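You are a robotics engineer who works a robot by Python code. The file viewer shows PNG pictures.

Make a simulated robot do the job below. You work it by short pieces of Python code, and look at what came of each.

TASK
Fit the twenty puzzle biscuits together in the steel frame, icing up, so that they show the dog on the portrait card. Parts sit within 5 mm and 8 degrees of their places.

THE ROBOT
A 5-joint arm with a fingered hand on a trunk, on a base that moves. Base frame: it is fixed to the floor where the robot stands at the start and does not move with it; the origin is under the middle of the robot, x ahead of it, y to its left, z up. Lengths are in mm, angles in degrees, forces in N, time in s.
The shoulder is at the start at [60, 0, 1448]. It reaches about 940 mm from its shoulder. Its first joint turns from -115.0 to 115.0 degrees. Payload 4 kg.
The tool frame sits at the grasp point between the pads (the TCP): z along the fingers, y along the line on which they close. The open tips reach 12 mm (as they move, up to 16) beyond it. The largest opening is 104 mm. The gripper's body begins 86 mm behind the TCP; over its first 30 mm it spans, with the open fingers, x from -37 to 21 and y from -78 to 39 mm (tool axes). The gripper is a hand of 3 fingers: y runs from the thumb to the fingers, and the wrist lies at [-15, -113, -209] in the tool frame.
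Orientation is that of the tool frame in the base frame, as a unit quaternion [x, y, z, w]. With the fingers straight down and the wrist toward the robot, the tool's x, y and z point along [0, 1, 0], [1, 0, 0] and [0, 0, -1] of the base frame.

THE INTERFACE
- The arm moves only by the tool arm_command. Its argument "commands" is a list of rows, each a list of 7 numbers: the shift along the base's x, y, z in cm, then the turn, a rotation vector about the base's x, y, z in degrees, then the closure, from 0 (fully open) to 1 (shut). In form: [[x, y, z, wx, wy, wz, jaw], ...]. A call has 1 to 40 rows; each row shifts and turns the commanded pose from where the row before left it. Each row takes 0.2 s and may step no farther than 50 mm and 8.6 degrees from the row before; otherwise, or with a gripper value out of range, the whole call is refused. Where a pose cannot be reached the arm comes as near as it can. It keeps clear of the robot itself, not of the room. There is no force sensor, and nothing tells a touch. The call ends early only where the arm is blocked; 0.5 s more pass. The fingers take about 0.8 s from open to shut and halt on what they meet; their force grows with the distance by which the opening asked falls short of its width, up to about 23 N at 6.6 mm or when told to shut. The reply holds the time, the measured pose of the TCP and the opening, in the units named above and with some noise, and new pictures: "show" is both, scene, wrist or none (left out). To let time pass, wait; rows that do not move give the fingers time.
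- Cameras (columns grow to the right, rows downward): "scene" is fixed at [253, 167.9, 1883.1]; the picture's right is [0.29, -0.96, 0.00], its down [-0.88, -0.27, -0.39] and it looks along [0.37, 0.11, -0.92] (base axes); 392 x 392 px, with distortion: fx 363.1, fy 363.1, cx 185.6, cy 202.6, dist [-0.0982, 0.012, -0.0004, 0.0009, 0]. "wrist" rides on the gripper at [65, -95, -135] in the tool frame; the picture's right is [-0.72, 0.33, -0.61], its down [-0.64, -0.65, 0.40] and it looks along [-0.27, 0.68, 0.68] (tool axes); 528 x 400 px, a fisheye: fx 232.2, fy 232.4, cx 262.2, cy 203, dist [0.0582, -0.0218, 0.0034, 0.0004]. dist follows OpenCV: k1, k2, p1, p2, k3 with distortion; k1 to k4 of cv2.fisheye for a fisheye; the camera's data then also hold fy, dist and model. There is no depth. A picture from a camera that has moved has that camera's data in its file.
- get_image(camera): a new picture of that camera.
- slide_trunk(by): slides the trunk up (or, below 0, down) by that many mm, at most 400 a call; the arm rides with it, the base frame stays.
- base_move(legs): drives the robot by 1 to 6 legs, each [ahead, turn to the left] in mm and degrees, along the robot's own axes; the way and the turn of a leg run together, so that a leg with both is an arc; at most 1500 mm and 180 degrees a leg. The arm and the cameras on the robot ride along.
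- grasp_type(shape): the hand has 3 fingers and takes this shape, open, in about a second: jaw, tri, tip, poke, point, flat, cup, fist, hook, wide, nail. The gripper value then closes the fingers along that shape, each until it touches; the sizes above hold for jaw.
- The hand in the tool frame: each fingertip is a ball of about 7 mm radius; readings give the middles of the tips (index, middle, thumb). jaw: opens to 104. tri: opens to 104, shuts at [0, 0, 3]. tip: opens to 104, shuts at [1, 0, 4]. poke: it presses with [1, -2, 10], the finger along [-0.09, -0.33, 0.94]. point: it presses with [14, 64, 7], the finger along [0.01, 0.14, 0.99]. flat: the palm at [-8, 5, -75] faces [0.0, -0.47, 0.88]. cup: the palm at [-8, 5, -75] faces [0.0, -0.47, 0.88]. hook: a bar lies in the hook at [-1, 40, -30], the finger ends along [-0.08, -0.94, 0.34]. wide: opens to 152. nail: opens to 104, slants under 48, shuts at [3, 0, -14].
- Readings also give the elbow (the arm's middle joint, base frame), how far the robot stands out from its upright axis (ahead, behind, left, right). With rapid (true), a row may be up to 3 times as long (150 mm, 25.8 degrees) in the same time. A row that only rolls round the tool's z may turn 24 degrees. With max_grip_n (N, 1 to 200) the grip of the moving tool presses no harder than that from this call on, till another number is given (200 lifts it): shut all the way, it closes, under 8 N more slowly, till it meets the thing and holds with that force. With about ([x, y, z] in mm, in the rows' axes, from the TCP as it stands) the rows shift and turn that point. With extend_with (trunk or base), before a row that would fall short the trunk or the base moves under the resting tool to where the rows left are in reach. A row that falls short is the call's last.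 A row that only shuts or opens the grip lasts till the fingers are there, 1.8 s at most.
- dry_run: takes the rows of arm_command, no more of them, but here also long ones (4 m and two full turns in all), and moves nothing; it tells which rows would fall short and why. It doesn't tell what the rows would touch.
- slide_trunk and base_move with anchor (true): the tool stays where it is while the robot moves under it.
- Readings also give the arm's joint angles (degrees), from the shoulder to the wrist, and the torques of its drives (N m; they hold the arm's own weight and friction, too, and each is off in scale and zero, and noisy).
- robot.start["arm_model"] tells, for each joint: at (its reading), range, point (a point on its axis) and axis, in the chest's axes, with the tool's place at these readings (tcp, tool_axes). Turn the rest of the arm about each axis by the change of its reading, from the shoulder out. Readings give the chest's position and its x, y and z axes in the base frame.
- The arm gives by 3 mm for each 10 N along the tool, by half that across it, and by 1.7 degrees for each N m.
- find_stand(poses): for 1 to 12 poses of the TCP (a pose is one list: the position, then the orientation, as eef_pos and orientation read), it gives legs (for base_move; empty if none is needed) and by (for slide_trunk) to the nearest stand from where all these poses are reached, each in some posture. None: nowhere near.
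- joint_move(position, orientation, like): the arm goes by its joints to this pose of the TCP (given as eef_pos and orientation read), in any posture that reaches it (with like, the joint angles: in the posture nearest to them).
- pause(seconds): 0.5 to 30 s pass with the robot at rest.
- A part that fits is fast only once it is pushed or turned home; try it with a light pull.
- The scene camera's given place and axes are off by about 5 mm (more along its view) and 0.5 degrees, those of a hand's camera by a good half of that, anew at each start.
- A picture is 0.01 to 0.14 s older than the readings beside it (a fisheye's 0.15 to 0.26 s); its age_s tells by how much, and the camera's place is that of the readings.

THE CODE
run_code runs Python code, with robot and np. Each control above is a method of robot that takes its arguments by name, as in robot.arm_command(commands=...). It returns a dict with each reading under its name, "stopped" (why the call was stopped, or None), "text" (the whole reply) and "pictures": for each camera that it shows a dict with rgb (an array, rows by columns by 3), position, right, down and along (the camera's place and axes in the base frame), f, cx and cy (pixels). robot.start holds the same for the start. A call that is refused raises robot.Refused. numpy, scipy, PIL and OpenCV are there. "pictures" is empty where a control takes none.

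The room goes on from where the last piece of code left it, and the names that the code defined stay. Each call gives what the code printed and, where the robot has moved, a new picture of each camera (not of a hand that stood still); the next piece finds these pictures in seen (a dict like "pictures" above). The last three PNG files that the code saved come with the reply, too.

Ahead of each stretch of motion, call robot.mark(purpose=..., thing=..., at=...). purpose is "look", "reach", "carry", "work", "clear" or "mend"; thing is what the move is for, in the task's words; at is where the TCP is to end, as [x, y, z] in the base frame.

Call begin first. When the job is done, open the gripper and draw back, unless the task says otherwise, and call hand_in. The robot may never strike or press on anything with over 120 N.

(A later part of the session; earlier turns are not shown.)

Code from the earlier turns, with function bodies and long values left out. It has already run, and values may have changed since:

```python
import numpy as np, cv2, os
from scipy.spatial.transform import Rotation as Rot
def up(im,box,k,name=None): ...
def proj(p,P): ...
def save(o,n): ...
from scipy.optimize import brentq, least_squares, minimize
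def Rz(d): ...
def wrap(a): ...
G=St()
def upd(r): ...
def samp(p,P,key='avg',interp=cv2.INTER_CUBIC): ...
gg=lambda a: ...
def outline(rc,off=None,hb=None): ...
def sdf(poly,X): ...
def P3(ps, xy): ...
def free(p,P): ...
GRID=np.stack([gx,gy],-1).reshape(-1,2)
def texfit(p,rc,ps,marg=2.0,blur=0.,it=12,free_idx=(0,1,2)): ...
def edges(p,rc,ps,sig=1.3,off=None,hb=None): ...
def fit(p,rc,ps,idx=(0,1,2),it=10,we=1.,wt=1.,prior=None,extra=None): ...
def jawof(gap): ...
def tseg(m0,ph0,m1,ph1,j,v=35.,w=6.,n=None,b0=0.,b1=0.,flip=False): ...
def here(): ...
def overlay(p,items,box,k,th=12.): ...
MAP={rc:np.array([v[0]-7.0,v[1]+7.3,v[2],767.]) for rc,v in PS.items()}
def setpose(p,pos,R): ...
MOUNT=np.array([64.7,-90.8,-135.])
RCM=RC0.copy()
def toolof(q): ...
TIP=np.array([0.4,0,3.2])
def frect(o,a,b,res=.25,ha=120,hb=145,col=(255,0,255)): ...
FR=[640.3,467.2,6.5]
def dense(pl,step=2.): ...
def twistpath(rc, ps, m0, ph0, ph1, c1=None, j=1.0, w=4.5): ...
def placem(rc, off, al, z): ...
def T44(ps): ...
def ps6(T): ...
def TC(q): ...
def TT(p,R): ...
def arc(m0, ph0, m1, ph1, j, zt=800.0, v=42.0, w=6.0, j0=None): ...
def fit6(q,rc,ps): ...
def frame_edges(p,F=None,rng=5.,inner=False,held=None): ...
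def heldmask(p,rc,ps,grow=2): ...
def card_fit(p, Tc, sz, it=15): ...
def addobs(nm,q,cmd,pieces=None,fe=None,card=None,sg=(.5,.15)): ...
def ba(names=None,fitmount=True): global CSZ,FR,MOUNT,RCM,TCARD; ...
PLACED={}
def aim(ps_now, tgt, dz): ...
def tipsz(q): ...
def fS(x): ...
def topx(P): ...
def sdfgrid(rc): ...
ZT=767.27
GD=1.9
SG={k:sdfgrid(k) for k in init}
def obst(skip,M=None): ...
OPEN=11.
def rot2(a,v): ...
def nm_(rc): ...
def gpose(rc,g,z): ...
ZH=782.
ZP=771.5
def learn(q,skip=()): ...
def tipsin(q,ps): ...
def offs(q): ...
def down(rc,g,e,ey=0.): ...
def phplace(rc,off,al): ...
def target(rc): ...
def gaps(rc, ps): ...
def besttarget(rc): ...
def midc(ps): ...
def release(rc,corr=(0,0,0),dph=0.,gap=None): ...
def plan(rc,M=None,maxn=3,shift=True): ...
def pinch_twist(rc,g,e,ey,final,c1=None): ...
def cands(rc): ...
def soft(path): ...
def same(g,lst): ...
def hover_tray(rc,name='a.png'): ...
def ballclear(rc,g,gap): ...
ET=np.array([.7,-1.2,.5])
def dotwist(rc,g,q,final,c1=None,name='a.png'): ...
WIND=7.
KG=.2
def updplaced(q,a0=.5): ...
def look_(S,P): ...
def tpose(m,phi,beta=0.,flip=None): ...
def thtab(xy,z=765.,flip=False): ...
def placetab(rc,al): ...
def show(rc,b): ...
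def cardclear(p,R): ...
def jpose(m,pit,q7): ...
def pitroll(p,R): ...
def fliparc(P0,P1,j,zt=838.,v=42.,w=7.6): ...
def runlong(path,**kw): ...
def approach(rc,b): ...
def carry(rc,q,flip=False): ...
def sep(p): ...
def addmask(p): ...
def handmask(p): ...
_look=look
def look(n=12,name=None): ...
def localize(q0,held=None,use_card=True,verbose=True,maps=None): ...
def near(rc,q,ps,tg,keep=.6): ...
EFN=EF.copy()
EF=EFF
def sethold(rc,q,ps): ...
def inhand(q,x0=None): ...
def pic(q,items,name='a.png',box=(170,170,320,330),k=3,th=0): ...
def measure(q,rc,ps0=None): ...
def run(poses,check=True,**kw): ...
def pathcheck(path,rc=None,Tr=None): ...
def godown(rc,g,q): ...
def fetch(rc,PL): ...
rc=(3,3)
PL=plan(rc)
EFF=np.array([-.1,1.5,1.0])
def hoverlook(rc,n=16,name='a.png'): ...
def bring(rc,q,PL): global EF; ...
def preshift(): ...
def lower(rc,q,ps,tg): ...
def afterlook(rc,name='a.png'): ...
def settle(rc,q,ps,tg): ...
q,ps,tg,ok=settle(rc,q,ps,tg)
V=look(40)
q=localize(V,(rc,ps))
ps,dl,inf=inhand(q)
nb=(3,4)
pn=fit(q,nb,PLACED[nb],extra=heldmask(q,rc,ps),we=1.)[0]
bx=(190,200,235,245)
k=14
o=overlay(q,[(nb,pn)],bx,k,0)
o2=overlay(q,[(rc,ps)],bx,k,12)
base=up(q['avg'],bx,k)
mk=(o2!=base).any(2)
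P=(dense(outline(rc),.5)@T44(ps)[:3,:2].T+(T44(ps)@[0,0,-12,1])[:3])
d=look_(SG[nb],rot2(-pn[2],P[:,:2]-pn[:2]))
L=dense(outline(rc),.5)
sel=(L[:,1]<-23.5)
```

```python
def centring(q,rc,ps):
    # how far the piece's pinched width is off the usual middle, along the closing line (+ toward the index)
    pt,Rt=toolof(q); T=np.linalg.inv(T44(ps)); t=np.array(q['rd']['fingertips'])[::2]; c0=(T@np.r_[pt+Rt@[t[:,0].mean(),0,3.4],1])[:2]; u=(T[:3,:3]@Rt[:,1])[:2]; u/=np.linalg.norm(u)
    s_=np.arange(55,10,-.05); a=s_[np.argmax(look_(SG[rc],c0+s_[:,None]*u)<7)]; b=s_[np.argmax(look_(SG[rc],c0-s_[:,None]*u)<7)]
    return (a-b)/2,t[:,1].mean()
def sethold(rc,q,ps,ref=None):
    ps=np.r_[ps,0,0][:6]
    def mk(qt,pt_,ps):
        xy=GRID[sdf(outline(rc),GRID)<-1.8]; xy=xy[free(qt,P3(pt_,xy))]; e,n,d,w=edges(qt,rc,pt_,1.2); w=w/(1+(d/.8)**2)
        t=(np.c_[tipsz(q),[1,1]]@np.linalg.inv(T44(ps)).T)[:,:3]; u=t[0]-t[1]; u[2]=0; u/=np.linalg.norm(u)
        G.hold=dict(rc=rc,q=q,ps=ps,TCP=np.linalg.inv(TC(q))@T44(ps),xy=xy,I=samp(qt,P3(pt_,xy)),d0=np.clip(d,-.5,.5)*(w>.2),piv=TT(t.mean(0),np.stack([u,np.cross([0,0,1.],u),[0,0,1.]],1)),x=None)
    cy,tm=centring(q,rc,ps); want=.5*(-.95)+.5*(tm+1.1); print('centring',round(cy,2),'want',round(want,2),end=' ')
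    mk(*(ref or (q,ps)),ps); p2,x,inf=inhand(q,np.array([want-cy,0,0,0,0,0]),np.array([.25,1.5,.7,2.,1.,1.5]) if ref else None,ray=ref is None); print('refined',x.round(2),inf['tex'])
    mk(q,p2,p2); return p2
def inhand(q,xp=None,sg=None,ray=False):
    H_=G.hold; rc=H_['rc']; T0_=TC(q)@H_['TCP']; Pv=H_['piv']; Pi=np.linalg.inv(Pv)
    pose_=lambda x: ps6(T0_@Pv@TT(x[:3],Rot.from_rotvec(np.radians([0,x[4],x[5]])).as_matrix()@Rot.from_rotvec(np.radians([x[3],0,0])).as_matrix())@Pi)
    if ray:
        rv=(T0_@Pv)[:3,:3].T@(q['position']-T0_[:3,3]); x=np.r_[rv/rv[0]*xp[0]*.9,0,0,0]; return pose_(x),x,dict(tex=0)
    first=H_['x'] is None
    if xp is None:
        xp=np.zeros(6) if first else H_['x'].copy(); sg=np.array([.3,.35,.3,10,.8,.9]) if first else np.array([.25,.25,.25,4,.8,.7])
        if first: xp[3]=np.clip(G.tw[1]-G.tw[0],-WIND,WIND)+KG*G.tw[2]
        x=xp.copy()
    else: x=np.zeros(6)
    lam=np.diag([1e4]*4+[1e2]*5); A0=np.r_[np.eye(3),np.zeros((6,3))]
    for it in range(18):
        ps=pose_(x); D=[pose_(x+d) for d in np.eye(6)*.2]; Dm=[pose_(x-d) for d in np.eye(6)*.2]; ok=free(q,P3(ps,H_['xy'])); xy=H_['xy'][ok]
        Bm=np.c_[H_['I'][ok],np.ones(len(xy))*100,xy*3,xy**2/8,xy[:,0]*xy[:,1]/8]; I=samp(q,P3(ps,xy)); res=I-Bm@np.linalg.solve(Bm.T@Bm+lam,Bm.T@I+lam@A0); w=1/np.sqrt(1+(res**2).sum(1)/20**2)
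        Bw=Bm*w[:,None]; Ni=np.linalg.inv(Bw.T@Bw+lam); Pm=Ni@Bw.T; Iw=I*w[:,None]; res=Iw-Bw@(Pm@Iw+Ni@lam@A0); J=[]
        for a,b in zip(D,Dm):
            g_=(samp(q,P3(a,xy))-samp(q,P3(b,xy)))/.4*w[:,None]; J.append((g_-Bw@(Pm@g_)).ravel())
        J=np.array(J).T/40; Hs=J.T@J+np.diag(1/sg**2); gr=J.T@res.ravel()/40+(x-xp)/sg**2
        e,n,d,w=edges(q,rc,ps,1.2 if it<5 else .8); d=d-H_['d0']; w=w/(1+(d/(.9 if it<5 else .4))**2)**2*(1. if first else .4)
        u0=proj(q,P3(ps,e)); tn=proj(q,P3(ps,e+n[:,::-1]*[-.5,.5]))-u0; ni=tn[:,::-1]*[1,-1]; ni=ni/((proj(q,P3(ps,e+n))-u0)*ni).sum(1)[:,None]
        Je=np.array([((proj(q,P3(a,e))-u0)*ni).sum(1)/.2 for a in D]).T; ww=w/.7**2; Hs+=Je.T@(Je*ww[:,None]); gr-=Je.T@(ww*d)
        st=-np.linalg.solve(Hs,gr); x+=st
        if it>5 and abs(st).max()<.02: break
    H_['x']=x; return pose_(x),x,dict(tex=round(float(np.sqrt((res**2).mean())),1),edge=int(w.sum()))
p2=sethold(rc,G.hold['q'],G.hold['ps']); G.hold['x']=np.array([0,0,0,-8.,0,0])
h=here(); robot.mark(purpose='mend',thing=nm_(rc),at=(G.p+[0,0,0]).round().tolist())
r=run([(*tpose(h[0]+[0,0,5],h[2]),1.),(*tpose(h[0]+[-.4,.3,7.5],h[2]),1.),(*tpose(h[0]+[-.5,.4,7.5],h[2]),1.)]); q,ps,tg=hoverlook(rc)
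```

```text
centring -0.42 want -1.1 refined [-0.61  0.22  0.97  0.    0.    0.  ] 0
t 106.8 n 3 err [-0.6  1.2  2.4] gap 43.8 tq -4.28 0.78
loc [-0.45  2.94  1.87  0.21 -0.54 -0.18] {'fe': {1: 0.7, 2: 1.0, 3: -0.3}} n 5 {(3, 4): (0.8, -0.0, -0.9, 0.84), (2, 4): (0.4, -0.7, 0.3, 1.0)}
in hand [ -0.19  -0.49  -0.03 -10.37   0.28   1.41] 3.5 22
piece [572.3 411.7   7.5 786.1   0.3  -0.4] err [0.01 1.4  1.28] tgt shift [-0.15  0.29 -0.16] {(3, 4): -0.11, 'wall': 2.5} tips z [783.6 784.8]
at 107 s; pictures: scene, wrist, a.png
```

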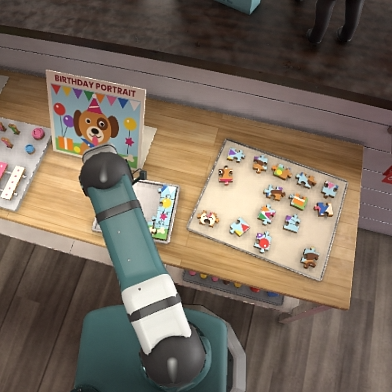

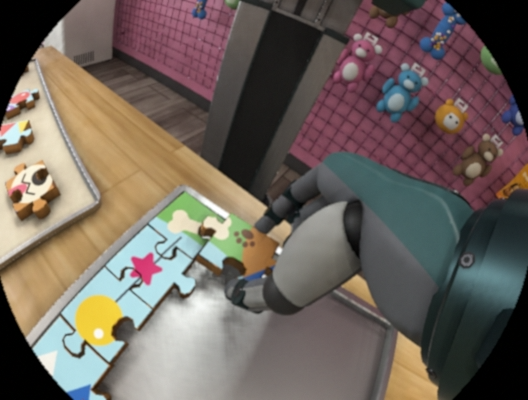

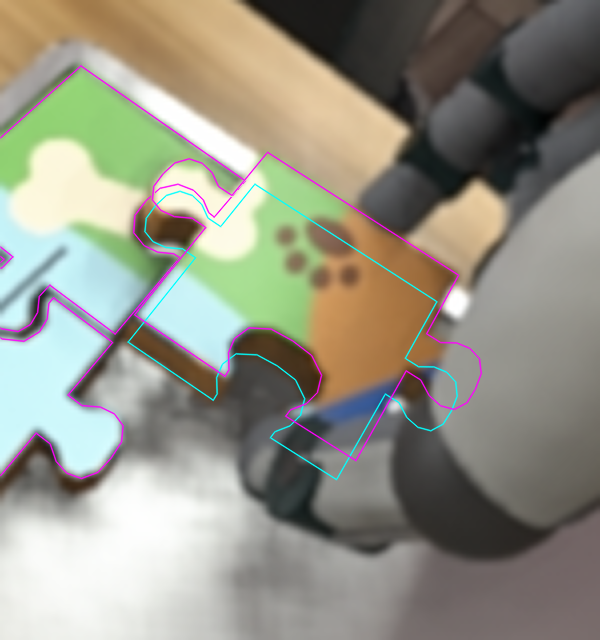

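```python
def updplaced(q,a0=.5,rc=None):
    for k,v in q['seen'].items():
        if k in PLACED and q['vis'][k]>.45:
            D_=np.linalg.norm(v[[0,1,3]]-q['position']); d=(v-PLACED[k])[:3]; adj=rc is not None and abs(k[0]-rc[0])+abs(k[1]-rc[1])==1
            a=(.9 if adj else (a0 if np.abs(d*[1,1,.5]).max()<.8 else .8)*min(1,(190/D_)**2))*min(1,q['vis'][k]/.8)**2
            PLACED[k]=PLACED[k]+a*(v-PLACED[k]); MAP[k]=PLACED[k]
def besttarget(rc):
    t0=target(rc); pl=dense(outline(rc),1.); nb=[(k,v) for k,v in PLACED.items() if k!=rc and abs(k[0]-rc[0])+abs(k[1]-rc[1])==1]
    def f2(x):
        P=rot2(t0[2]+x[2],pl)+t0[:2]+x[:2]; Q=rot2(-FR[2],P-FR[:2]); d=np.concatenate([look_(SG[k],rot2(-v[2],P-v[:2])) for k,v in nb]+[97.3-abs(Q[:,0]),121.3-abs(Q[:,1])])
        return (x[0]**2+x[1]**2+(x[2]*.6)**2)*.35+np.log(np.exp(-d*8).sum())/8
    return t0+minimize(f2,np.zeros(3),method='Nelder-Mead',options=dict(xatol=.02,fatol=1e-3,initial_simplex=np.r_[np.zeros((1,3)),np.eye(3)*.5])).x
def hoverlook(rc,n=20,name='a.png'):
    V=look(n); q=localize(V,(rc,ps6(TC(V)@G.hold['TCP']))); updplaced(q,rc=rc); ps,dl,inf=inhand(q); tg=besttarget(rc)
    print('in hand',dl.round(2),inf['tex'],inf['edge']); print('piece',ps.round(1),'err',(np.r_[midc(ps)[:2],wrap(ps[2])]-tg).round(2),'tgt shift',(tg-target(rc)).round(2),gaps(rc,ps),'tips z',tipsz(q)[:,2].round(1))
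    nb=[(k,v) for k,v in PLACED.items() if abs(k[0]-rc[0])<=1 and abs(k[1]-rc[1])<=1]; bx=(165,175,315,335)
    o=overlay(q,nb,bx,4,0); o2=overlay(q,[(rc,ps)],bx,4,12); base=up(q['avg'],bx,4); mk=(o2!=base).any(2); o[mk]=o2[mk]; save(o,name)
    return q,ps,tg
def mingap(rc,ps): g_=gaps(rc,ps); g_['wall']-=.7; return min(g_.values())
def near(rc,q,ps,tg,tr=0.):
    e,ey=offs(q); d=(e-EF)*[tr,tr,tr]; psa=ps-np.r_[d[:2],0,d[2],0,0]; dz=min(0,ZP+12+1.8+np.hypot(*ps[4:])*.55-psa[3])
    m,ph,pe=aim(psa,tg,dz); h=here(); print('near',(m-h[0]).round(2),round(ph-h[2],2))
    return run([(*tpose(m-[0,0,dz*.3],ph),1.),(*tpose(m,ph),1.),(*tpose(m,ph),1.)])
def lower(rc,q,ps,tg):
    tz=tipsz(q); zt=tz[:,2]; lim=[]; u=(tz[0]-tz[1])[:2]; u/=np.linalg.norm(u)
    for i,P in enumerate(tz):
        under=759.5; Pq=P[:2]+np.array([0,4,8])[:,None]*u*(1,-1)[i]
        for k,v in PLACED.items():
            if np.linalg.norm(P[:2]-v[:2])<55 and look_(SG[k],rot2(-v[2],Pq-v[:2])).min()<9: under=ZP
        Q=abs(rot2(-FR[2],Pq-FR[:2])).max(0)
        if Q[0]>98-9 or Q[1]>122-9: under=max(under,767.7)
        lim.append(under+(7.2,8.2)[i]+.8-zt[i])
    dz=max(max(lim),ZP+.8-ps[3]); m,ph,pe=aim(ps,tg,dz); h=here(); m=h[0]+(m-h[0])*[.7,.7,1]; ph=h[2]+(ph-h[2])*.7; print('lower',(m-h[0]).round(2),round(ph-h[2],2))
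    robot.mark(purpose='carry',thing=nm_(rc),at=tpose(m,ph)[0].round().tolist())
    return run([(*tpose(m-[0,0,dz*f_],ph),1.) for f_ in (.8,.4,.08,0)])
def settle(rc,q,ps,tg,tr=.35):
    for i in range(3):
        er=np.r_[midc(ps)[:2],wrap(ps[2])]-tg; best=mingap(rc,np.r_[tg,ps[3],0,0])
        if np.linalg.norm(er[:2])+abs(er[2])*.35<(.75 if i==0 else 1.) and ps[3]<ZP+18.5: break
        near(rc,q,ps,tg,tr if i==0 else 0); q,ps,tg=hoverlook(rc,name='b.png')
    else: print('NOT ALIGNED'); return q,ps,tg,False
    x0=G.hold['x'].copy(); r=lower(rc,q,ps,tg); q,ps,tg=hoverlook(rc,name='b.png'); dx=G.hold['x']-x0
    er=np.r_[midc(ps)[:2],ps[2]]-tg; er[2]=wrap(er[2])
    ok=abs(dx[3])<2.2 and abs(dx[4])<1.5 and abs(dx[:3]).max()<.9 and ps[3]<ZP+11.3 and abs(er[:2]).max()<1.4 and abs(er[2])<2
    if not ok: print('HOLD ON'); return q,ps,tg,False
    c_=-er[:2]*.6+preshift()[:2]; c_*=np.linalg.norm(c_)>.5; t=G.r['fingertips']
    q=release(rc,(c_[0],c_[1],0.),0,gap=t[0][1]-t[2][1]+1.5); return q,ps,tg,True
updplaced(q,rc=rc); tg=besttarget(rc)
q,ps,tg,ok=settle(rc,q,ps,tg,0.)
```

```text
near [ 0.33 -1.14 -0.5 ] 1.0
t 107.5 n 3 err [-0.   0.6  2.6] gap 43.2 tq -4.34 0.64
loc [-0.66  2.67  2.28  0.14 -0.41 -0.15] {'fe': {1: 0.3, 2: 0.7, 3: -0.3}} n 5 {(3, 4): (0.2, -0.1, 0.1, 0.82)}
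in hand [ -0.42  -0.44  -0.21 -10.08   0.07   1.55] 3.4 24
piece [572.5 410.3   6.5 786.   -1.1  -0.3] err [-0.12 -0.29 -0.03] tgt shift [0.23 0.31 0.18] {(3, 4): 1.18, 'wall': 2.9} tips z [783.6 785.1]
lower [ 0.08  0.2  -7.91] -0.0
t 108.7 n 4 err [-0.   0.7  1.5] gap 42.3 tq -3.93 0.52
loc [-0.5   3.48  1.21  0.15 -0.87 -0.32] {'fe': {1: 0.6, 2: 0.5, 3: -0.6}} n 5 {(3, 4): (0.2, -0.7, 0.0, 0.88), (2, 2): (-0.8, -0.4, -0.4, 1.0), (0, 4): (-0.6, 0.1, 0.3, 0.62)}
in hand [-0.34  0.32 -0.22  1.08 -0.21  0.64] 3.0 22
piece [572.6 411.1   5.4 778.7 -11.9  -3.4] err [ 0.32 -0.78 -1.37] tgt shift [ 0.34 -0.19  0.38] {(3, 4): 0.73, 'wall': 2.9} tips z [773.4 776.3]
HOLD ON
at 109 s; pictures: scene, wrist, b.png
```

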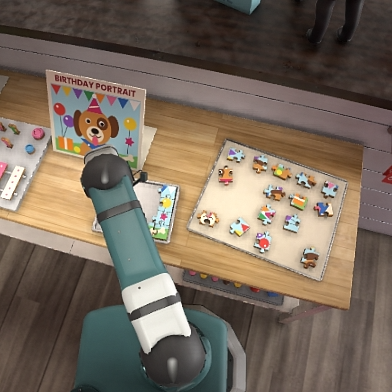

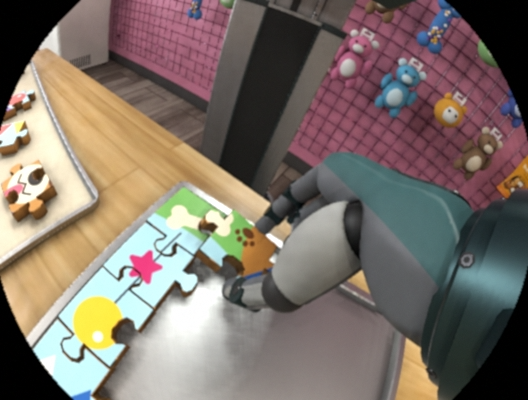

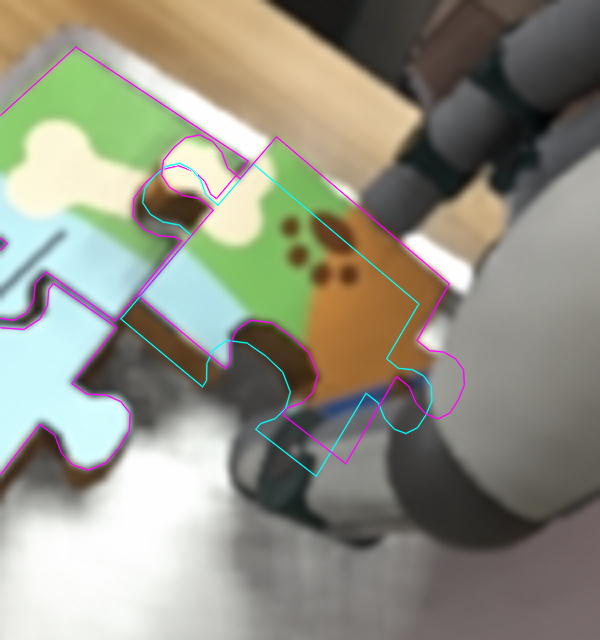

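```python
V=look(40); q=localize(V,(rc,ps)); ps,dl,inf=inhand(q); hm=heldmask(q,rc,ps)
pn={k:fit(q,k,PLACED[k],extra=hm,we=1.)[0] for k in ((3,4),(2,4))}; print(ps.round(2),{k:(v[:3]-target(k)).round(2) for k,v in pn.items()})
bx=(175,195,245,275); k=9
o=overlay(q,pn.items(),bx,k,0); o2=overlay(q,[(rc,ps)],bx,k,12); base=up(q['avg'],bx,k); mk=(o2!=base).any(2); o[mk]=o2[mk]
save(np.hstack([base,o]),'a.png')
L=dense(outline(rc),.5); P=(L@T44(ps)[:3,:2].T+(T44(ps)@[0,0,-12,1])[:3])
for nb,v in pn.items():
    d=look_(SG[nb],rot2(-v[2],P[:,:2]-v[:2])); i=d.argmin(); print(nb,d[i].round(2),L[i].round(1),P[i].round(1))
Q=rot2(-FR[2],P[:,:2]-FR[:2]); i=Q[:,0].argmin(); print('near wall',Q[i].round(1),P[i].round(1))
for c_ in ((23,-23),(-23,-23),(-23,23),(23,23)): print(c_,(T44(ps)@[*c_,-12,1])[:3].round(1))
```

```text
loc [-0.44  3.27  1.32  0.14 -0.73 -0.22] {'fe': {1: 0.5, 2: 0.5, 3: -0.7}} n 5 {(3, 4): (0.1, -0.3, -0.0, 0.94), (0, 4): (-0.6, 0.0, 0.0, 0.63)}
[572.72 410.8    5.33 778.86 -12.07  -3.08] {(3, 4): array([ 0.42, -0.71, -0.1 ]), (2, 4): array([0.02, 0.15, 0.65])}
(3, 4) 0.82 [ 23.2 -23.2] [598.4 388.  772.9]
(2, 4) 1.34 [ 23.2 -23.2] [598.4 388.  772.9]
near wall [-95.  -72.1] [552.4 383.5 771.3]
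(23, -23) [598.2 388.1 772.8]
(-23, -23) [552.5 383.7 771.3]
(-23, 23) [548.5 428.5 761.5]
(23, 23) [594.2 432.9 763. ]
at 109 s; pictures: a.png
```

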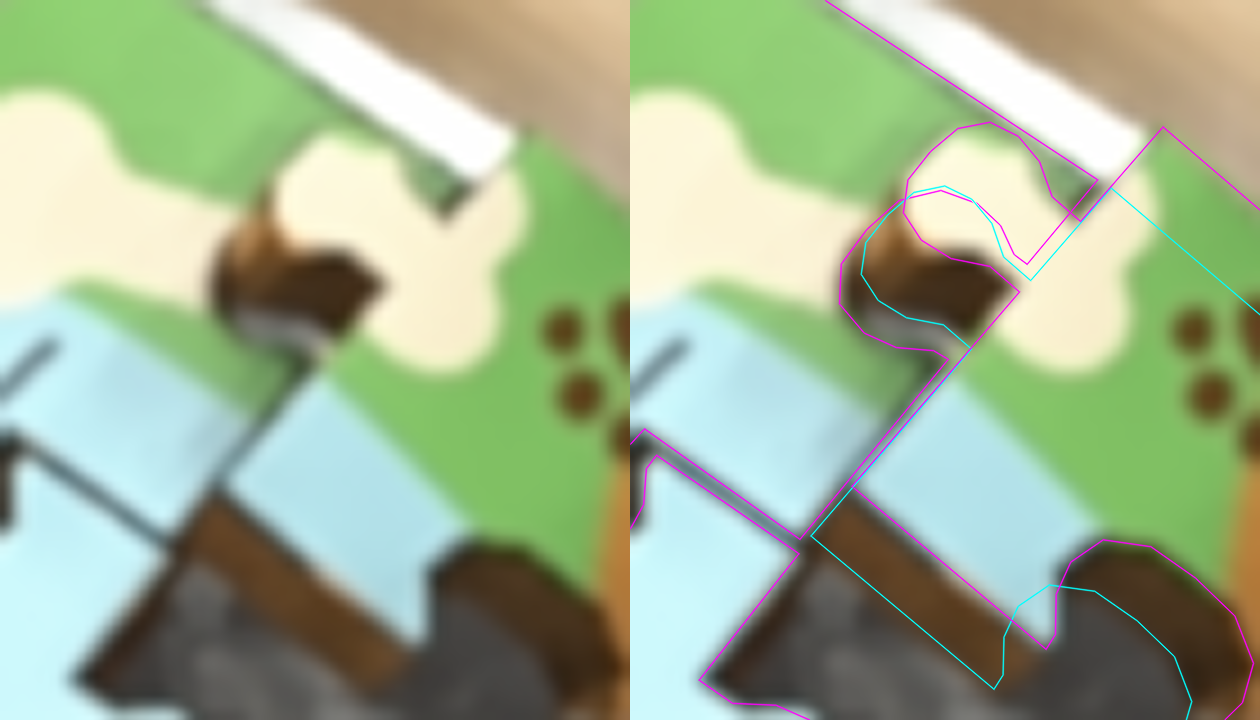

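```python
def sethold(rc,q,ps,ref=None):
    ps=np.r_[ps,0,0][:6]
    def mk(qt,pt_,ps):
        xy=GRID[sdf(outline(rc),GRID)<-1.8]; xy=xy[free(qt,P3(pt_,xy))]; e,n,d,w=edges(qt,rc,pt_,1.2); w=w/(1+(d/.8)**2)
        t=(np.c_[tipsz(q),[1,1]]@np.linalg.inv(T44(ps)).T)[:,:3]; u=t[0]-t[1]; u[2]=0; u/=np.linalg.norm(u)
        G.hold=dict(rc=rc,q=q,ps=ps,TCP=np.linalg.inv(TC(q))@T44(ps),xy=xy,I=samp(qt,P3(pt_,xy)),d0=np.clip(d,-.5,.5)*(w>.2),piv=TT(t.mean(0),np.stack([u,np.cross([0,0,1.],u),[0,0,1.]],1)),x=None)
    cy,tm=centring(q,rc,ps); print('centring',round(cy,2),end=' ')
    if ref:
        mk(*ref,ps); p2,x,inf=inhand(q,np.array([(-.9-cy)*.5,0,0,0,0,0]),np.array([.6,1.,.45,1.5,.7,1.])); print('refined',x.round(2),inf['tex']); ps=p2
    mk(q,ps,ps); return ps
H0=G.hold; pf=H0['ps'].copy(); cq=H0['q']['position']; tt=(ZT-cq[2])/(pf[3]-cq[2]); pf[:2]=cq[:2]+(pf[:2]-cq[:2])*tt; pf[3]=ZT
sethold(rc,H0['q'],pf); G.hold['x']=np.array([0,0,0,-8.,0,.5])
def nbs(rc): return [(k,v) for k,v in PLACED.items() if k!=rc and max(abs(k[0]-rc[0]),abs(k[1]-rc[1]))==1]
def gaps(rc,ps):
    P=(dense(outline(rc),1.)@T44(ps)[:3,:2].T+(T44(ps)@[0,0,-11,1])[:3])[:,:2]; o={}
    for k,v in nbs(rc):
        d=round(float(look_(SG[k],rot2(-v[2],P-v[:2])).min()),2)
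        if abs(k[0]-rc[0])+abs(k[1]-rc[1])==1 or d<1.2: o[k]=d
    Q=rot2(-FR[2],P-FR[:2]); o['wall']=round(float(min(98-abs(Q[:,0]).max(),122-abs(Q[:,1]).max())),1); return o
def besttarget(rc):
    t0=target(rc); pl=dense(outline(rc),1.); nb=nbs(rc)
    def f2(x):
        P=rot2(t0[2]+x[2],pl)+t0[:2]+x[:2]; Q=rot2(-FR[2],P-FR[:2]); d=np.concatenate([look_(SG[k],rot2(-v[2],P-v[:2])) for k,v in nb]+[97.3-abs(Q[:,0]),121.3-abs(Q[:,1])])
        return (x[0]**2+x[1]**2+(x[2]*.6)**2)*.25+np.log(np.exp(-d*8).sum())/8
    return t0+minimize(f2,np.zeros(3),method='Nelder-Mead',options=dict(xatol=.02,fatol=1e-3,initial_simplex=np.r_[np.zeros((1,3)),np.eye(3)*.5])).x
def midc(ps): return (T44(ps)@[0,0,-11.,1])[:3]
h=here(); robot.mark(purpose='mend',thing=nm_(rc),at=(G.p+[0,0,0]).round().tolist())
r=run([(*tpose(h[0]+[0,0,5.5],h[2]),1.),(*tpose(h[0]+[.8,-.9,8.3],h[2]),1.),(*tpose(h[0]+[.9,-1.,8.3],h[2]),1.)]); q,ps,tg=hoverlook(rc,30)
bx=(175,195,245,275); k=9
o=overlay(q,nbs(rc),bx,k,0); o2=overlay(q,[(rc,ps)],bx,k,12); base=up(q['avg'],bx,k); mk=(o2!=base).any(2); o[mk]=o2[mk]; save(np.hstack([base,o]),'a.png')
print({k:(v[:3]-target(k)).round(1).tolist() for k,v in PLACED.items()})
```

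```text
centring -0.42 t 109.4 n 3 err [1.1 1.3 0.9] gap 41.9 tq -4.25 0.76
loc [-0.92  4.06 -1.03  0.16 -0.42 -0.17] {'fe': {1: 0.9, 2: 0.5, 3: -0.6}} n 5 {(3, 4): (0.0, -0.4, 0.5, 0.84), (2, 2): (-0.7, -0.4, -0.2, 1.0)}
in hand [-0.75  0.37 -0.51 -9.33  0.05  0.51] 3.5 18
piece [572.9 410.2   5.3 782.1  -1.7  -0.7] err [ 0.34  0.33 -1.46] tgt shift [ 0.26 -0.57  0.39] {(3, 4): 0.67, 'wall': 3.0} tips z [779.7 782.1]
{(3, 4): [0.5, -0.7, 0.1], (2, 4): [0.0, 0.3, 0.4], (1, 4): [-0.4, 1.0, -0.1], (0, 4): [-1.5, 2.2, 0.0]}
at 109 s; pictures: scene, wrist, a.png
```

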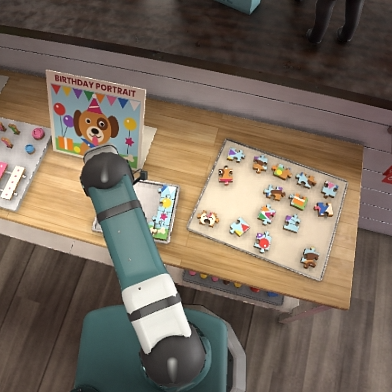

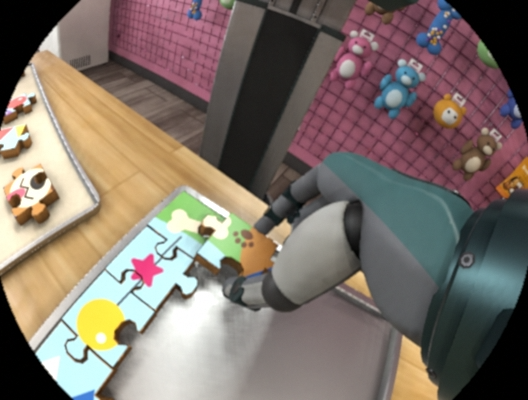

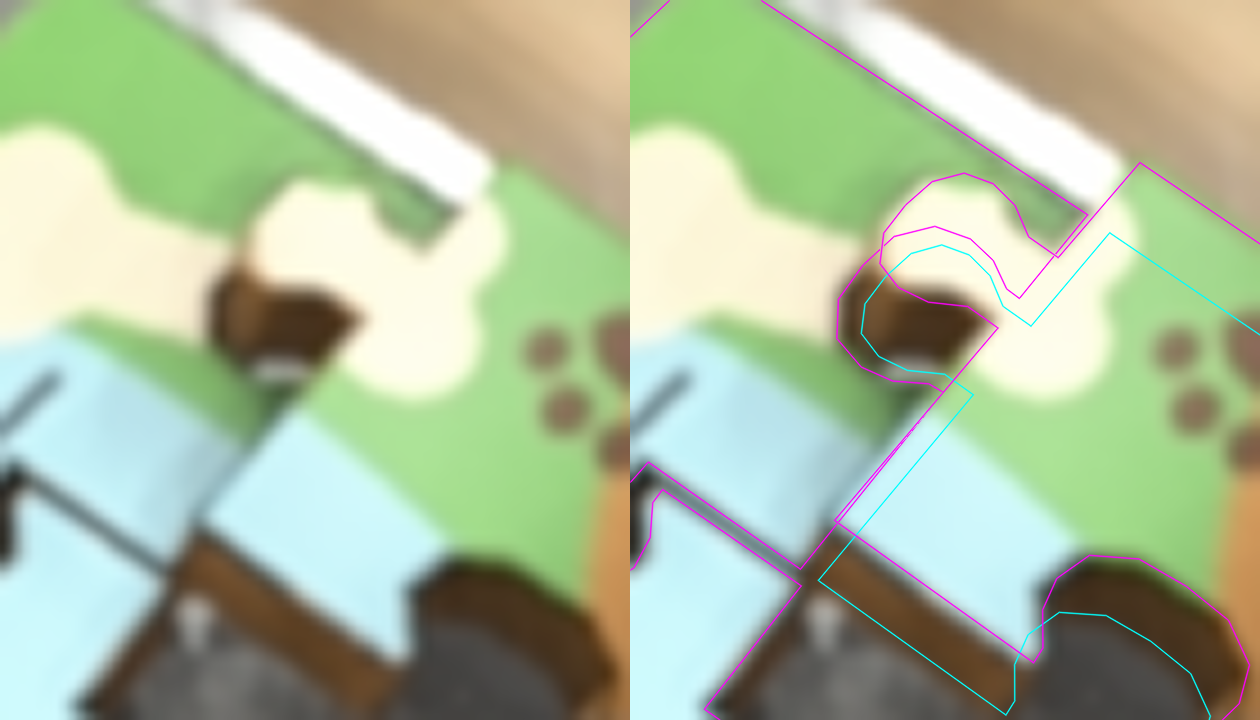

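```python
_run=run; G.moved=True
def run(poses,check=True,**kw):
    G.moved=True; return _run(poses,check,**kw)
def look(n=12,name=None):
    if G.moved: upd(robot.pause(seconds=.5)); G.moved=False
    q=_look(n,name); q['flip']=G.flip
    if not G.flip and G.p[1]<280: addmask(q)
    return q
def zoom(rc,q,ps,bx=(175,195,275,305),k=6,name='a.png'):
    o=overlay(q,nbs(rc),bx,k,0); o2=overlay(q,[(rc,ps)],bx,k,12); base=up(q['avg'],bx,k); mk=(o2!=base).any(2); o[mk]=o2[mk]; save(np.hstack([base,o]),name)
q,ps,tg=hoverlook(rc,30); zoom(rc,q,ps,(175,195,245,275),8); print(G.r['fingertips'],G.r['finger_gap'],G.mp-G.p)
```

```text
loc [-0.61  3.07  0.7   0.15 -0.39 -0.12] {'fe': {1: 0.6, 2: 0.6, 3: -0.5}} n 5 {(3, 4): (0.1, -0.2, 0.1, 0.83)}
in hand [-0.93  0.44 -0.64 -8.75 -0.5   0.38] 3.3 21
piece [573.4 409.1   5.2 783.8  -2.4  -0.3] err [ 0.71 -0.67 -1.71] tgt shift [ 0.3  -0.72  0.46] {(3, 4): 0.66, 'wall': 3.2} tips z [781.4 783.8]
[[-0.6, 25.9, 4.9], [-9.8, -3.0, -55.4], [0.1, -30.7, 3.0]] 41.9 [1.07138515 1.40537986 0.71505465]
at 110 s; pictures: scene, wrist, a.png
```

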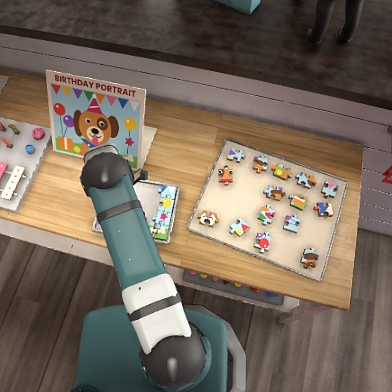

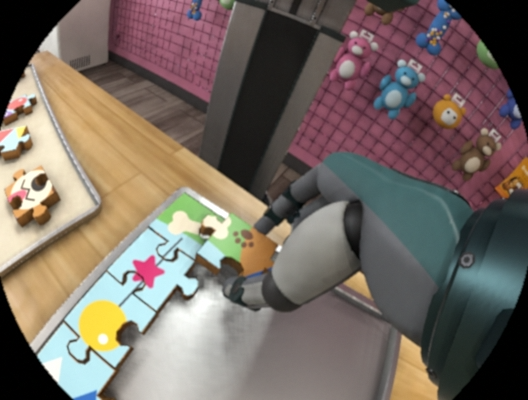

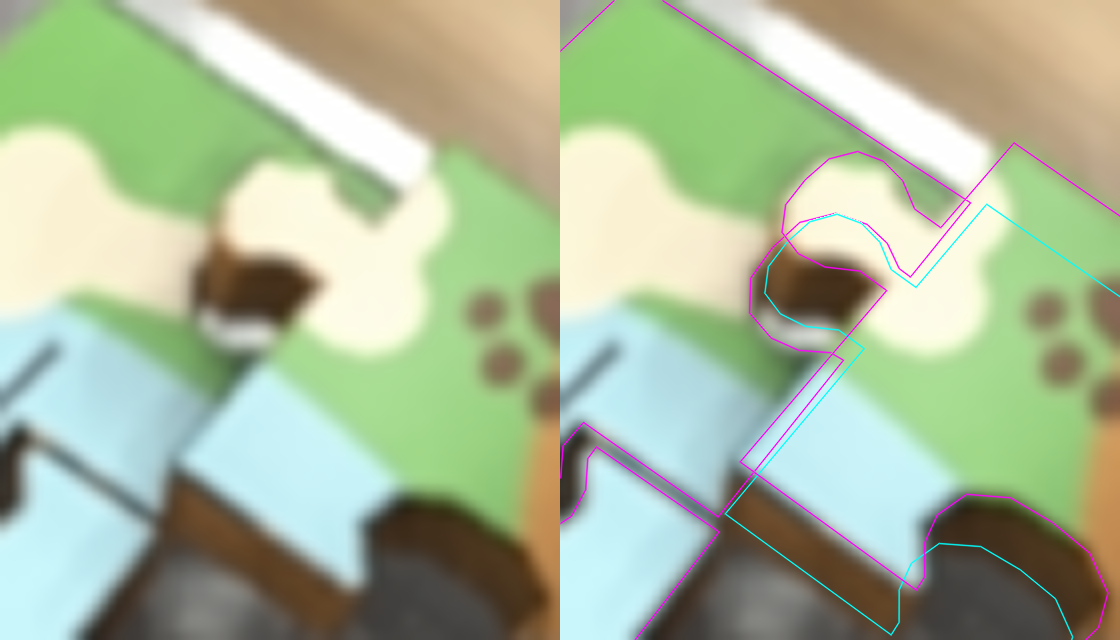

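```python
tg2=tg+[.15,-.3,-.5]; m,ph,pe=aim(ps,tg2,1.0); h=here(); print((m-h[0]).round(2),ph-h[2],pe.round(1))
robot.mark(purpose='carry',thing=nm_(rc),at=tpose(m-[0,0,6],ph)[0].round().tolist())
r=run([(*tpose(m,ph),1.)]*2+[(*tpose(m-[0,0,z],ph),1.) for z in (1.5,3.5,5.5,6.2)]); x0=G.hold['x'].copy()
q,ps,tg=hoverlook(rc,30); zoom(rc,q,ps,(175,195,245,275),8)
```

```text
[-0.62  0.13  1.  ] -1.2095254917923839 [572.9 409.3   6.4 784.7  -1.3  -0. ]
t 111.4 n 6 err [0.  0.8 1.4] gap 41.9 tq -4.54 0.67
loc [-0.46  2.44  0.85  0.02 -0.44 -0.27] {'fe': {1: 0.2, 2: 0.5, 3: -0.5}} n 5 {(3, 4): (0.0, -0.1, 0.0, 0.86)}
in hand [-0.96  0.45 -0.7  -8.92 -0.71  0.31] 3.4 23
piece [573.1 408.7   6.1 778.5  -1.3   0.1] err [ 0.32 -0.86 -0.79] tgt shift [ 0.31 -0.79  0.5 ] {(3, 4): 0.91, 'wall': 3.2} tips z [776.4 778.8]
at 112 s; pictures: scene, wrist, a.png
```

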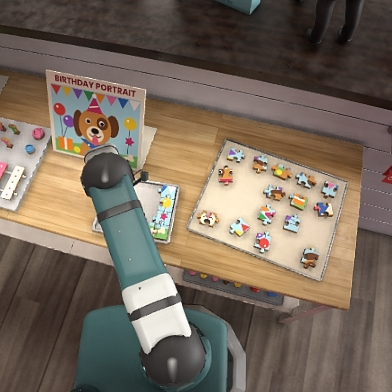

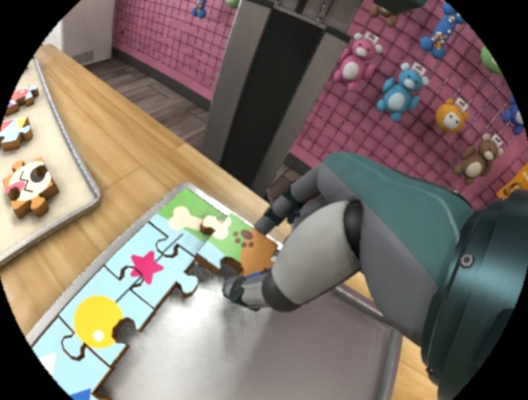

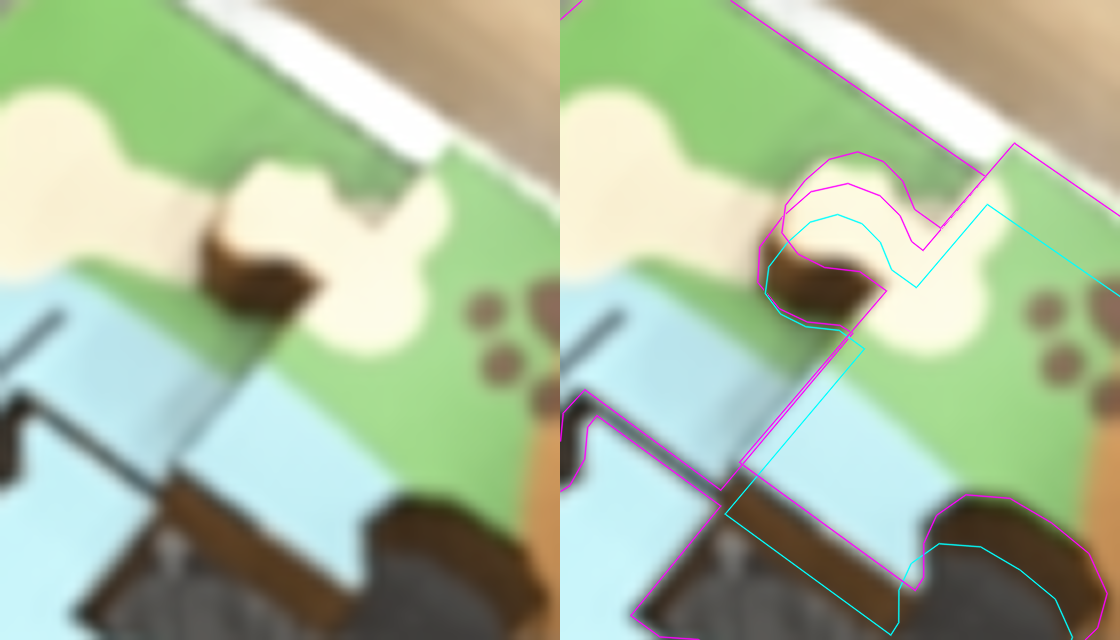

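```python
q=release(rc,(0,0,0),0,gap=58); print({k:(v[:3]-target(k)).round(1).tolist() for k,v in PLACED.items()})
for k in [(2,3),(3,2),(1,3),(0,3)]: show(k,plan(k))
```

```text
t 113.7 n 4 err [1.4 0.3 2.6] gap 56.8 tq -4.4 0.71
loc [-0.02  1.91  1.69  0.03 -0.35 -0.28] {'fe': {1: -0.2, 2: 0.4, 3: -0.3}} n 5 {}
PLACED (3, 3) [0.54 0.01 1.29] 0.85 5.0 dz,tilt 1.4 [-0.7  0.4] {(3, 4): 0.25, 'wall': 2.9}
{(3, 4): [0.7, -1.0, 0.1], (2, 4): [0.3, 0.0, 0.4], (1, 4): [-0.2, 0.9, 0.2], (0, 4): [-1.7, 2.3, -0.2], (3, 3): [0.5, 0.0, 1.3]}
(2, 3) cost 231 shift [0. 0.] phP 18  [(82, 'dev', 8, 'd', -12, 'mg', 7.0, 'nh', 0, 'ph', -4, 'tw', 38, 'cl', 14.7), (358, 'dev', 9, 'd', 0, 'mg', 5.0, 'nh', 2, 'ph', 37, 'tw', 26, 'cl', 19.8)]
(3, 2) cost 168 shift [0. 0.] phP 33 FLIP [(182, 'dev', 7, 'd', 4, 'mg', 4.5, 'nh', 1, 'ph', 37, 'tw', 8, 'cl', 13.1)]
(1, 3) cost 209 shift [0. 0.] phP 10 FLIP [(192, 'dev', 12, 'd', -14, 'mg', 2.5, 'nh', 0, 'ph', 42, 'tw', 44, 'cl', 12.9)]
(0, 3) cost 123 shift [0. 0.] phP 18  [(354, 'dev', 7, 'd', 0, 'mg', 5.0, 'nh', 1, 'ph', -9, 'tw', -43, 'cl', 11.9)]
at 114 s; pictures: scene, wrist, a.png
```

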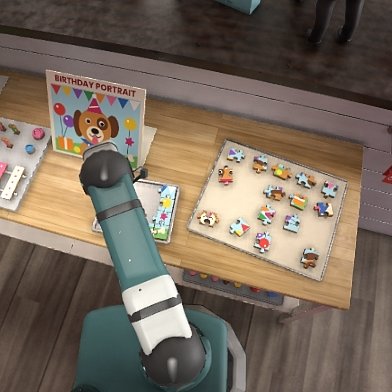

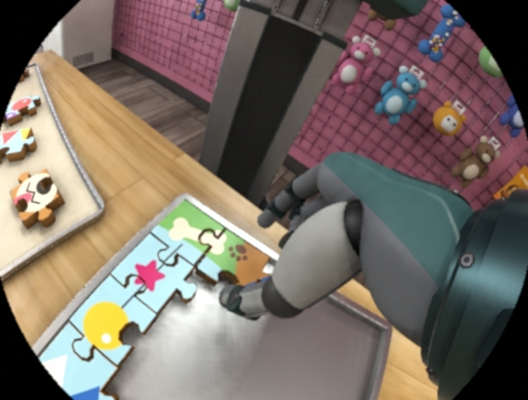

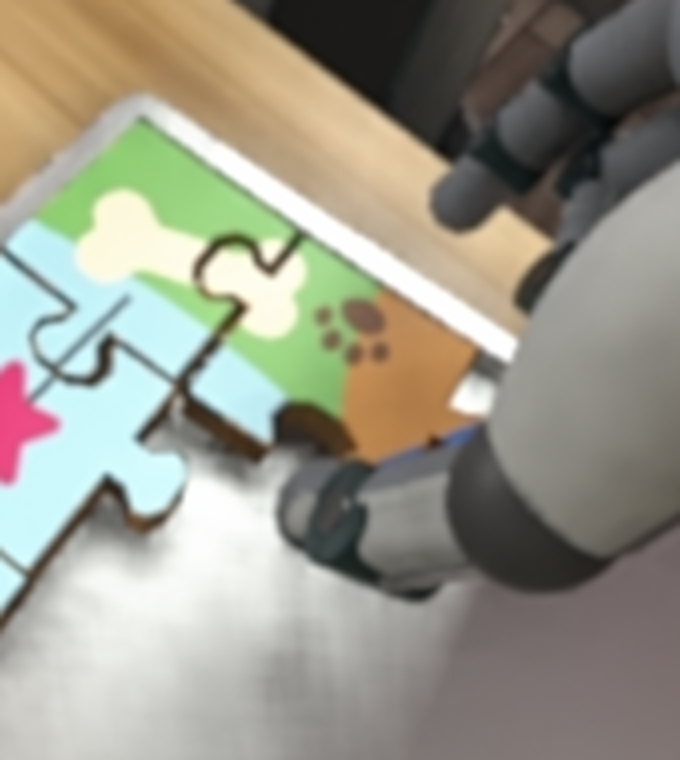

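```python
def godown(rc,g,q):
    e,ey=offs(q); gapnow=(1-G.jaw)*104.3; bc=ballclear(rc,g,gapnow); print('ball clearance',bc); assert bc[0]>8.3 and bc[1]>9.
    r=run(down(rc,g,(.3*ET+.7*e)*[1,1,0]+[0,0,.5+.3*(e[2]-.5)],0.))
    V=look(14); q=localize(V,maps={k:v for k,v in MAP.items() if k!=rc}); t=tipsin(q,MAP[rc]); print('tips',t.round(1).tolist(),'plan',g['I'].round(1),g['T'].round(1)); pic(q,[(rc,MAP[rc])])
    c=fit(q,rc,MAP[rc]); G.ref=(q,c[0])
    u=Rz(g['al'])[:2,:2]; assert abs((t[:,:2].mean(0)-(g['I']+g['T'])/2)@u).max()<3.5 and -4.5<t[:,2].mean()<.3
    return q
def dotwist(rc,g,q,final,c1=None,name='a.png'):
    e,ey=offs(q); e=e-np.r_[Rz(MAP[rc][2]+g['al'])[:2,0]*.9,0]; pre,tw,psE=pinch_twist(rc,g,e,ey,final,c1)
    if len(pre)==2 and np.linalg.norm(pre[0][0]-G.p)<1.0: 
        d=pre[0][0]-G.p; pre=[(G.p,G.R,1.)]
    r=run(pre,max_grip_n=4)
    if abs(G.tw[1]-G.tw[0])>.5 or np.linalg.norm(tw[-1][0]-G.p)>1.5:
        robot.mark(purpose='work',thing='turn '+nm_(rc),at=tw[-1][0].round().tolist()); r=run(soft(tw))
    V=look(16); q=localize(V,(rc,psE)); MAP[rc]=measure(q,rc,psE); learn(q); print('tips',tipsin(q,MAP[rc]).round(1).tolist(),'6dof',(fit6(q,rc,MAP[rc])[0]-np.r_[MAP[rc],0,0]).round(1)); pic(q,[(rc,MAP[rc])],name,th=12); return q
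def regrip(rc,PL,g0):
    g=PL[2][0]; h=here(); gap0=np.linalg.norm(g0['I']-g0['T'])-14; bc=ballclear(rc,g0,gap0+9); print('opening clearance',bc)
    j0=jawof(gap0+(9 if bc.min()>8.5 else 5)); m,ph,gap=gpose(rc,g,ZH); m=m-ET*[1,1,0]; j=jawof(gap+OPEN)
    if abs(j-j0)*104.3<3.2: j=j0
    robot.mark(purpose='reach',thing=nm_(rc),at=tpose([m[0],m[1],ZT-GD],ph)[0].round().tolist())
    up_=np.r_[h[0][:2],ZH-1]; path=[(G.p,G.R,j0),(*tpose(h[0]+[0,0,7],h[2]),j0),(*tpose(up_,h[2]),j0)]+tseg(up_,h[2],m,ph,j,w=6.3)
    r=run(path); q,ch=hover_tray(rc); q=godown(rc,g,q); q=dotwist(rc,g,q,len(PL[2])==1,PL[1]); return q,g
def carry(rc,q,flip=False):
    p2=sethold(rc,q,MAP[rc].copy(),G.ref); h=here(); psc=ps6(TC(setpose(q,G.p+G.R@MOUNT,G.R@RCM))@G.hold['TCP'])
    Tr=np.linalg.inv(TT(G.p,G.R))@T44(psc); tg=besttarget(rc); al=wrap(h[1]-psc[2]); off=rot2(-psc[2],h[0][:2]-psc[:2]); mP,ph=phplace(rc,off,al)
    sp=np.clip(G.tw[1]-G.tw[0],-WIND,WIND)+KG*G.tw[2]; Trs=TT(TIP,np.eye(3))@TT(np.zeros(3),Rot.from_euler('y',sp,degrees=True).as_matrix())@TT(-TIP,np.eye(3))@Tr
    def f(x):
        p6=ps6(TT(*tpose(x[:3],x[3],flip=flip))@Trs); return np.r_[midc(p6)[:2]+EF[:2]-tg[:2],wrap(p6[2]-tg[2]),p6[3]+EF[2]-(ZP+16.5)]
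    x=least_squares(f,np.r_[mP,ph]).x; print('expected',ps6(TT(*tpose(x[:3],x[3],flip=flip))@Trs).round(1),'spring',round(sp,1))
    path=soft(fliparc((G.p,G.R),tpose(x[:3],x[3],flip=True),1.) if flip else arc(h[0],h[2],x[:3],x[3],1.,zt=812)); low=pathcheck(path,rc,Trs)
    assert low[3:].min()>772.5
    robot.mark(purpose='carry',thing=nm_(rc),at=(path[-1][0]-[0,0,6]).round().tolist()); r=runlong(path); MAP.pop(rc); G.flip=flip; return r
def near(rc,q,ps,tg,tr=0.):
    dz=min(0,ZP+12+2.2+np.hypot(*ps[4:])*.55-ps[3]); m,ph,pe=aim(ps,tg,dz); h=here(); print('near',(m-h[0]).round(2),round(ph-h[2],2))
    return run([(*tpose(m-[0,0,dz*.3],ph),1.),(*tpose(m,ph),1.)])
EFF=np.array([-.3,2.2,1.0]); WIND=7.5; KG=.25
rc=(2,3); PL=plan(rc); show(rc,PL); q,g=fetch(rc,PL)
if g is not None: PL=plan(rc); show(rc,PL)
```

```text
(2, 3) cost 231 shift [0. 0.] phP 18  [(82, 'dev', 8, 'd', -12, 'mg', 7.0, 'nh', 0, 'ph', -4, 'tw', 38, 'cl', 14.7), (358, 'dev', 9, 'd', 0, 'mg', 5.0, 'nh', 2, 'ph', 37, 'tw', 27, 'cl', 19.8)]
rows 34 card 161 lowest [798. 807. 811. 813.] 773.2
t 121.3 n 34 err [1.  1.6 2.2] gap 56.8 tq -6.78 -0.69
loc [ 2.02 -1.36  1.31  0.01  0.03 -0.1 ] {} n 5 {}
(2, 3) moved [-0.1  0.2  0.3] 0.99 6.8 0.33 tex-edge [ 0.6  0.  -0.5] {('v', 1, 3): (0, 2.38)}
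offset ('v', 1, 3) 0 -> 2.4 [ 2.6  1.5 16.5 35.  18.7]
(2, 3) moved [-0.1 -0.  -0.2] 0.99 6.8 0.28 tex-edge [ 0.6  0.1 -0.3] {}
outline changed
at 122 s; pictures: scene, wrist, a.png
```

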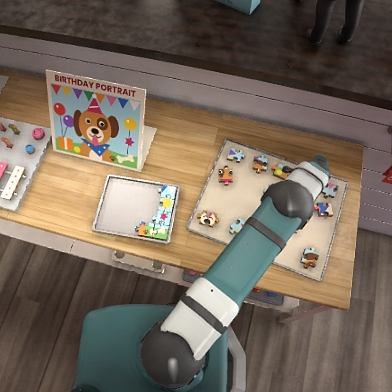

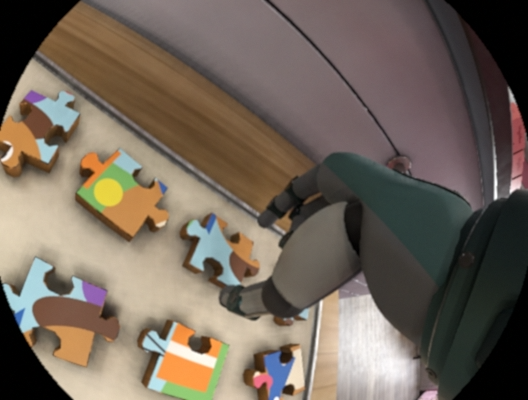

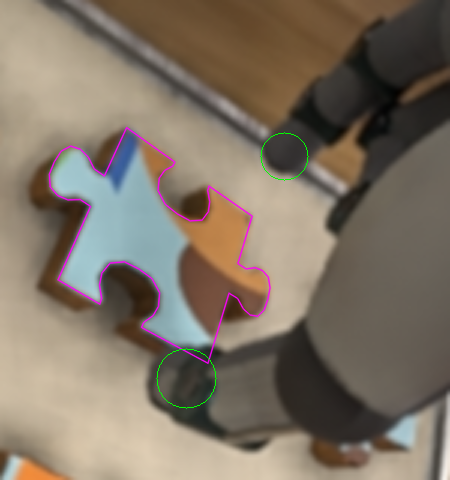

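```python
import inspect
PL=plan(rc); show(rc,PL)
print(rc, PL)
```

```text
(2, 3) cost 229 shift [0. 0.] phP 15  [(84, 'dev', 6, 'd', -10, 'mg', 6.0, 'nh', 0, 'ph', -5, 'tw', 36, 'cl', 14.5), (2, 'dev', 9, 'd', 2, 'mg', 4.5, 'nh', 2, 'ph', 34, 'tw', 28, 'cl', 19.7)]
(2, 3) (np.float64(228.797263405417), array([903.99728188, -61.60339273]), [{'al': 84, 'dev': np.float64(6.000000908554749), 'd': np.float64(-9.583584158098423), 'mg': np.float64(6.0), 'I': array([13.21173343, 30.0335246 ]), 'T': array([  6.8877614 , -30.13505007]), 'nh': 0, 'y0': np.float64(-98.87033792259841), 'tw': 36.0, 'ph0': -5, 'ca': 14.5}, {'al': 2, 'dev': 9.899494936611665, 'd': np.float64(1.6515212418747507), 'mg': np.float64(4.5), 'I': array([43.15385428,  3.50818489]), 'T': array([-43.29345226,   0.48937842]), 'nh': 2, 'y0': np.float64(-62.87033792259841), 'tw': 28.21008066178115, 'ph0': 34, 'ca': 19.7}], 14.550585761968854, False)
at 122 s; pictures: none, as the robot has not moved
```

```python
g=PL[2][0]; robot.mark(purpose='reach',thing=nm_(rc),at=tpose(*gpose(rc,g,ZT-GD)[:2])[0].round().tolist())
print(here(), gpose(rc,g,ZH))
q=godown(rc,g,q); q=dotwist(rc,g,q,len(PL[2])==1,PL[1])
PL=plan(rc); show(rc,PL)
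```

```text
(array([901.48610274, -72.53050331, 782.        ]), np.float64(-16.955204434708193), np.float64(-4.409278346794431), np.float64(-0.0)) (array([902.39746629, -71.52511587, 782.        ]), -5.831255785872569, np.float64(46.50000000000001))
ball clearance [14.3 28.6]
t 122.8 n 4 err [ 0.9 -0.1  3.1] gap 56.8 tq -6.99 -0.82
loc [ 2.96 -1.27  0.87  0.14 -0.03 -0.27] {} n 5 {}
tips [[14.2, 35.5, -2.0], [6.7, -35.2, -1.2]] plan [13.2 30. ] [  6.9 -30.1]
twist -6.0 -> -41.3 rows 10 clear (13.5, (3, 1)) (33.0, (3, 0))
t 124.6 n 1 err [ 1.  -0.1  3.2] gap 42.6 tq -6.59 -0.4
t 127.0 n 11 err [-0.2  0.7  1.3] gap 42.6 tq -5.01 -0.82
loc [ 2.8  -1.55  1.04  0.13 -0.11 -0.15] {} n 4 {}
(2, 3) moved [ 0.3 -1.3 -0.4] 0.91 6.9 0.46 tex-edge [ 1.2 -0.   1.1] {}
tips [[13.7, 27.9, -2.5], [7.5, -29.3, -1.0]] 6dof [-2.3  1.6  0.1  1.2  0.  -0.4]
(2, 3) cost 120 shift [0. 0.] phP 15  [(2, 'dev', 9, 'd', 2, 'mg', 4.5, 'nh', 2, 'ph', 35, 'tw', 28, 'cl', 19.8)]
at 128 s; pictures: scene, wrist, a.png
```

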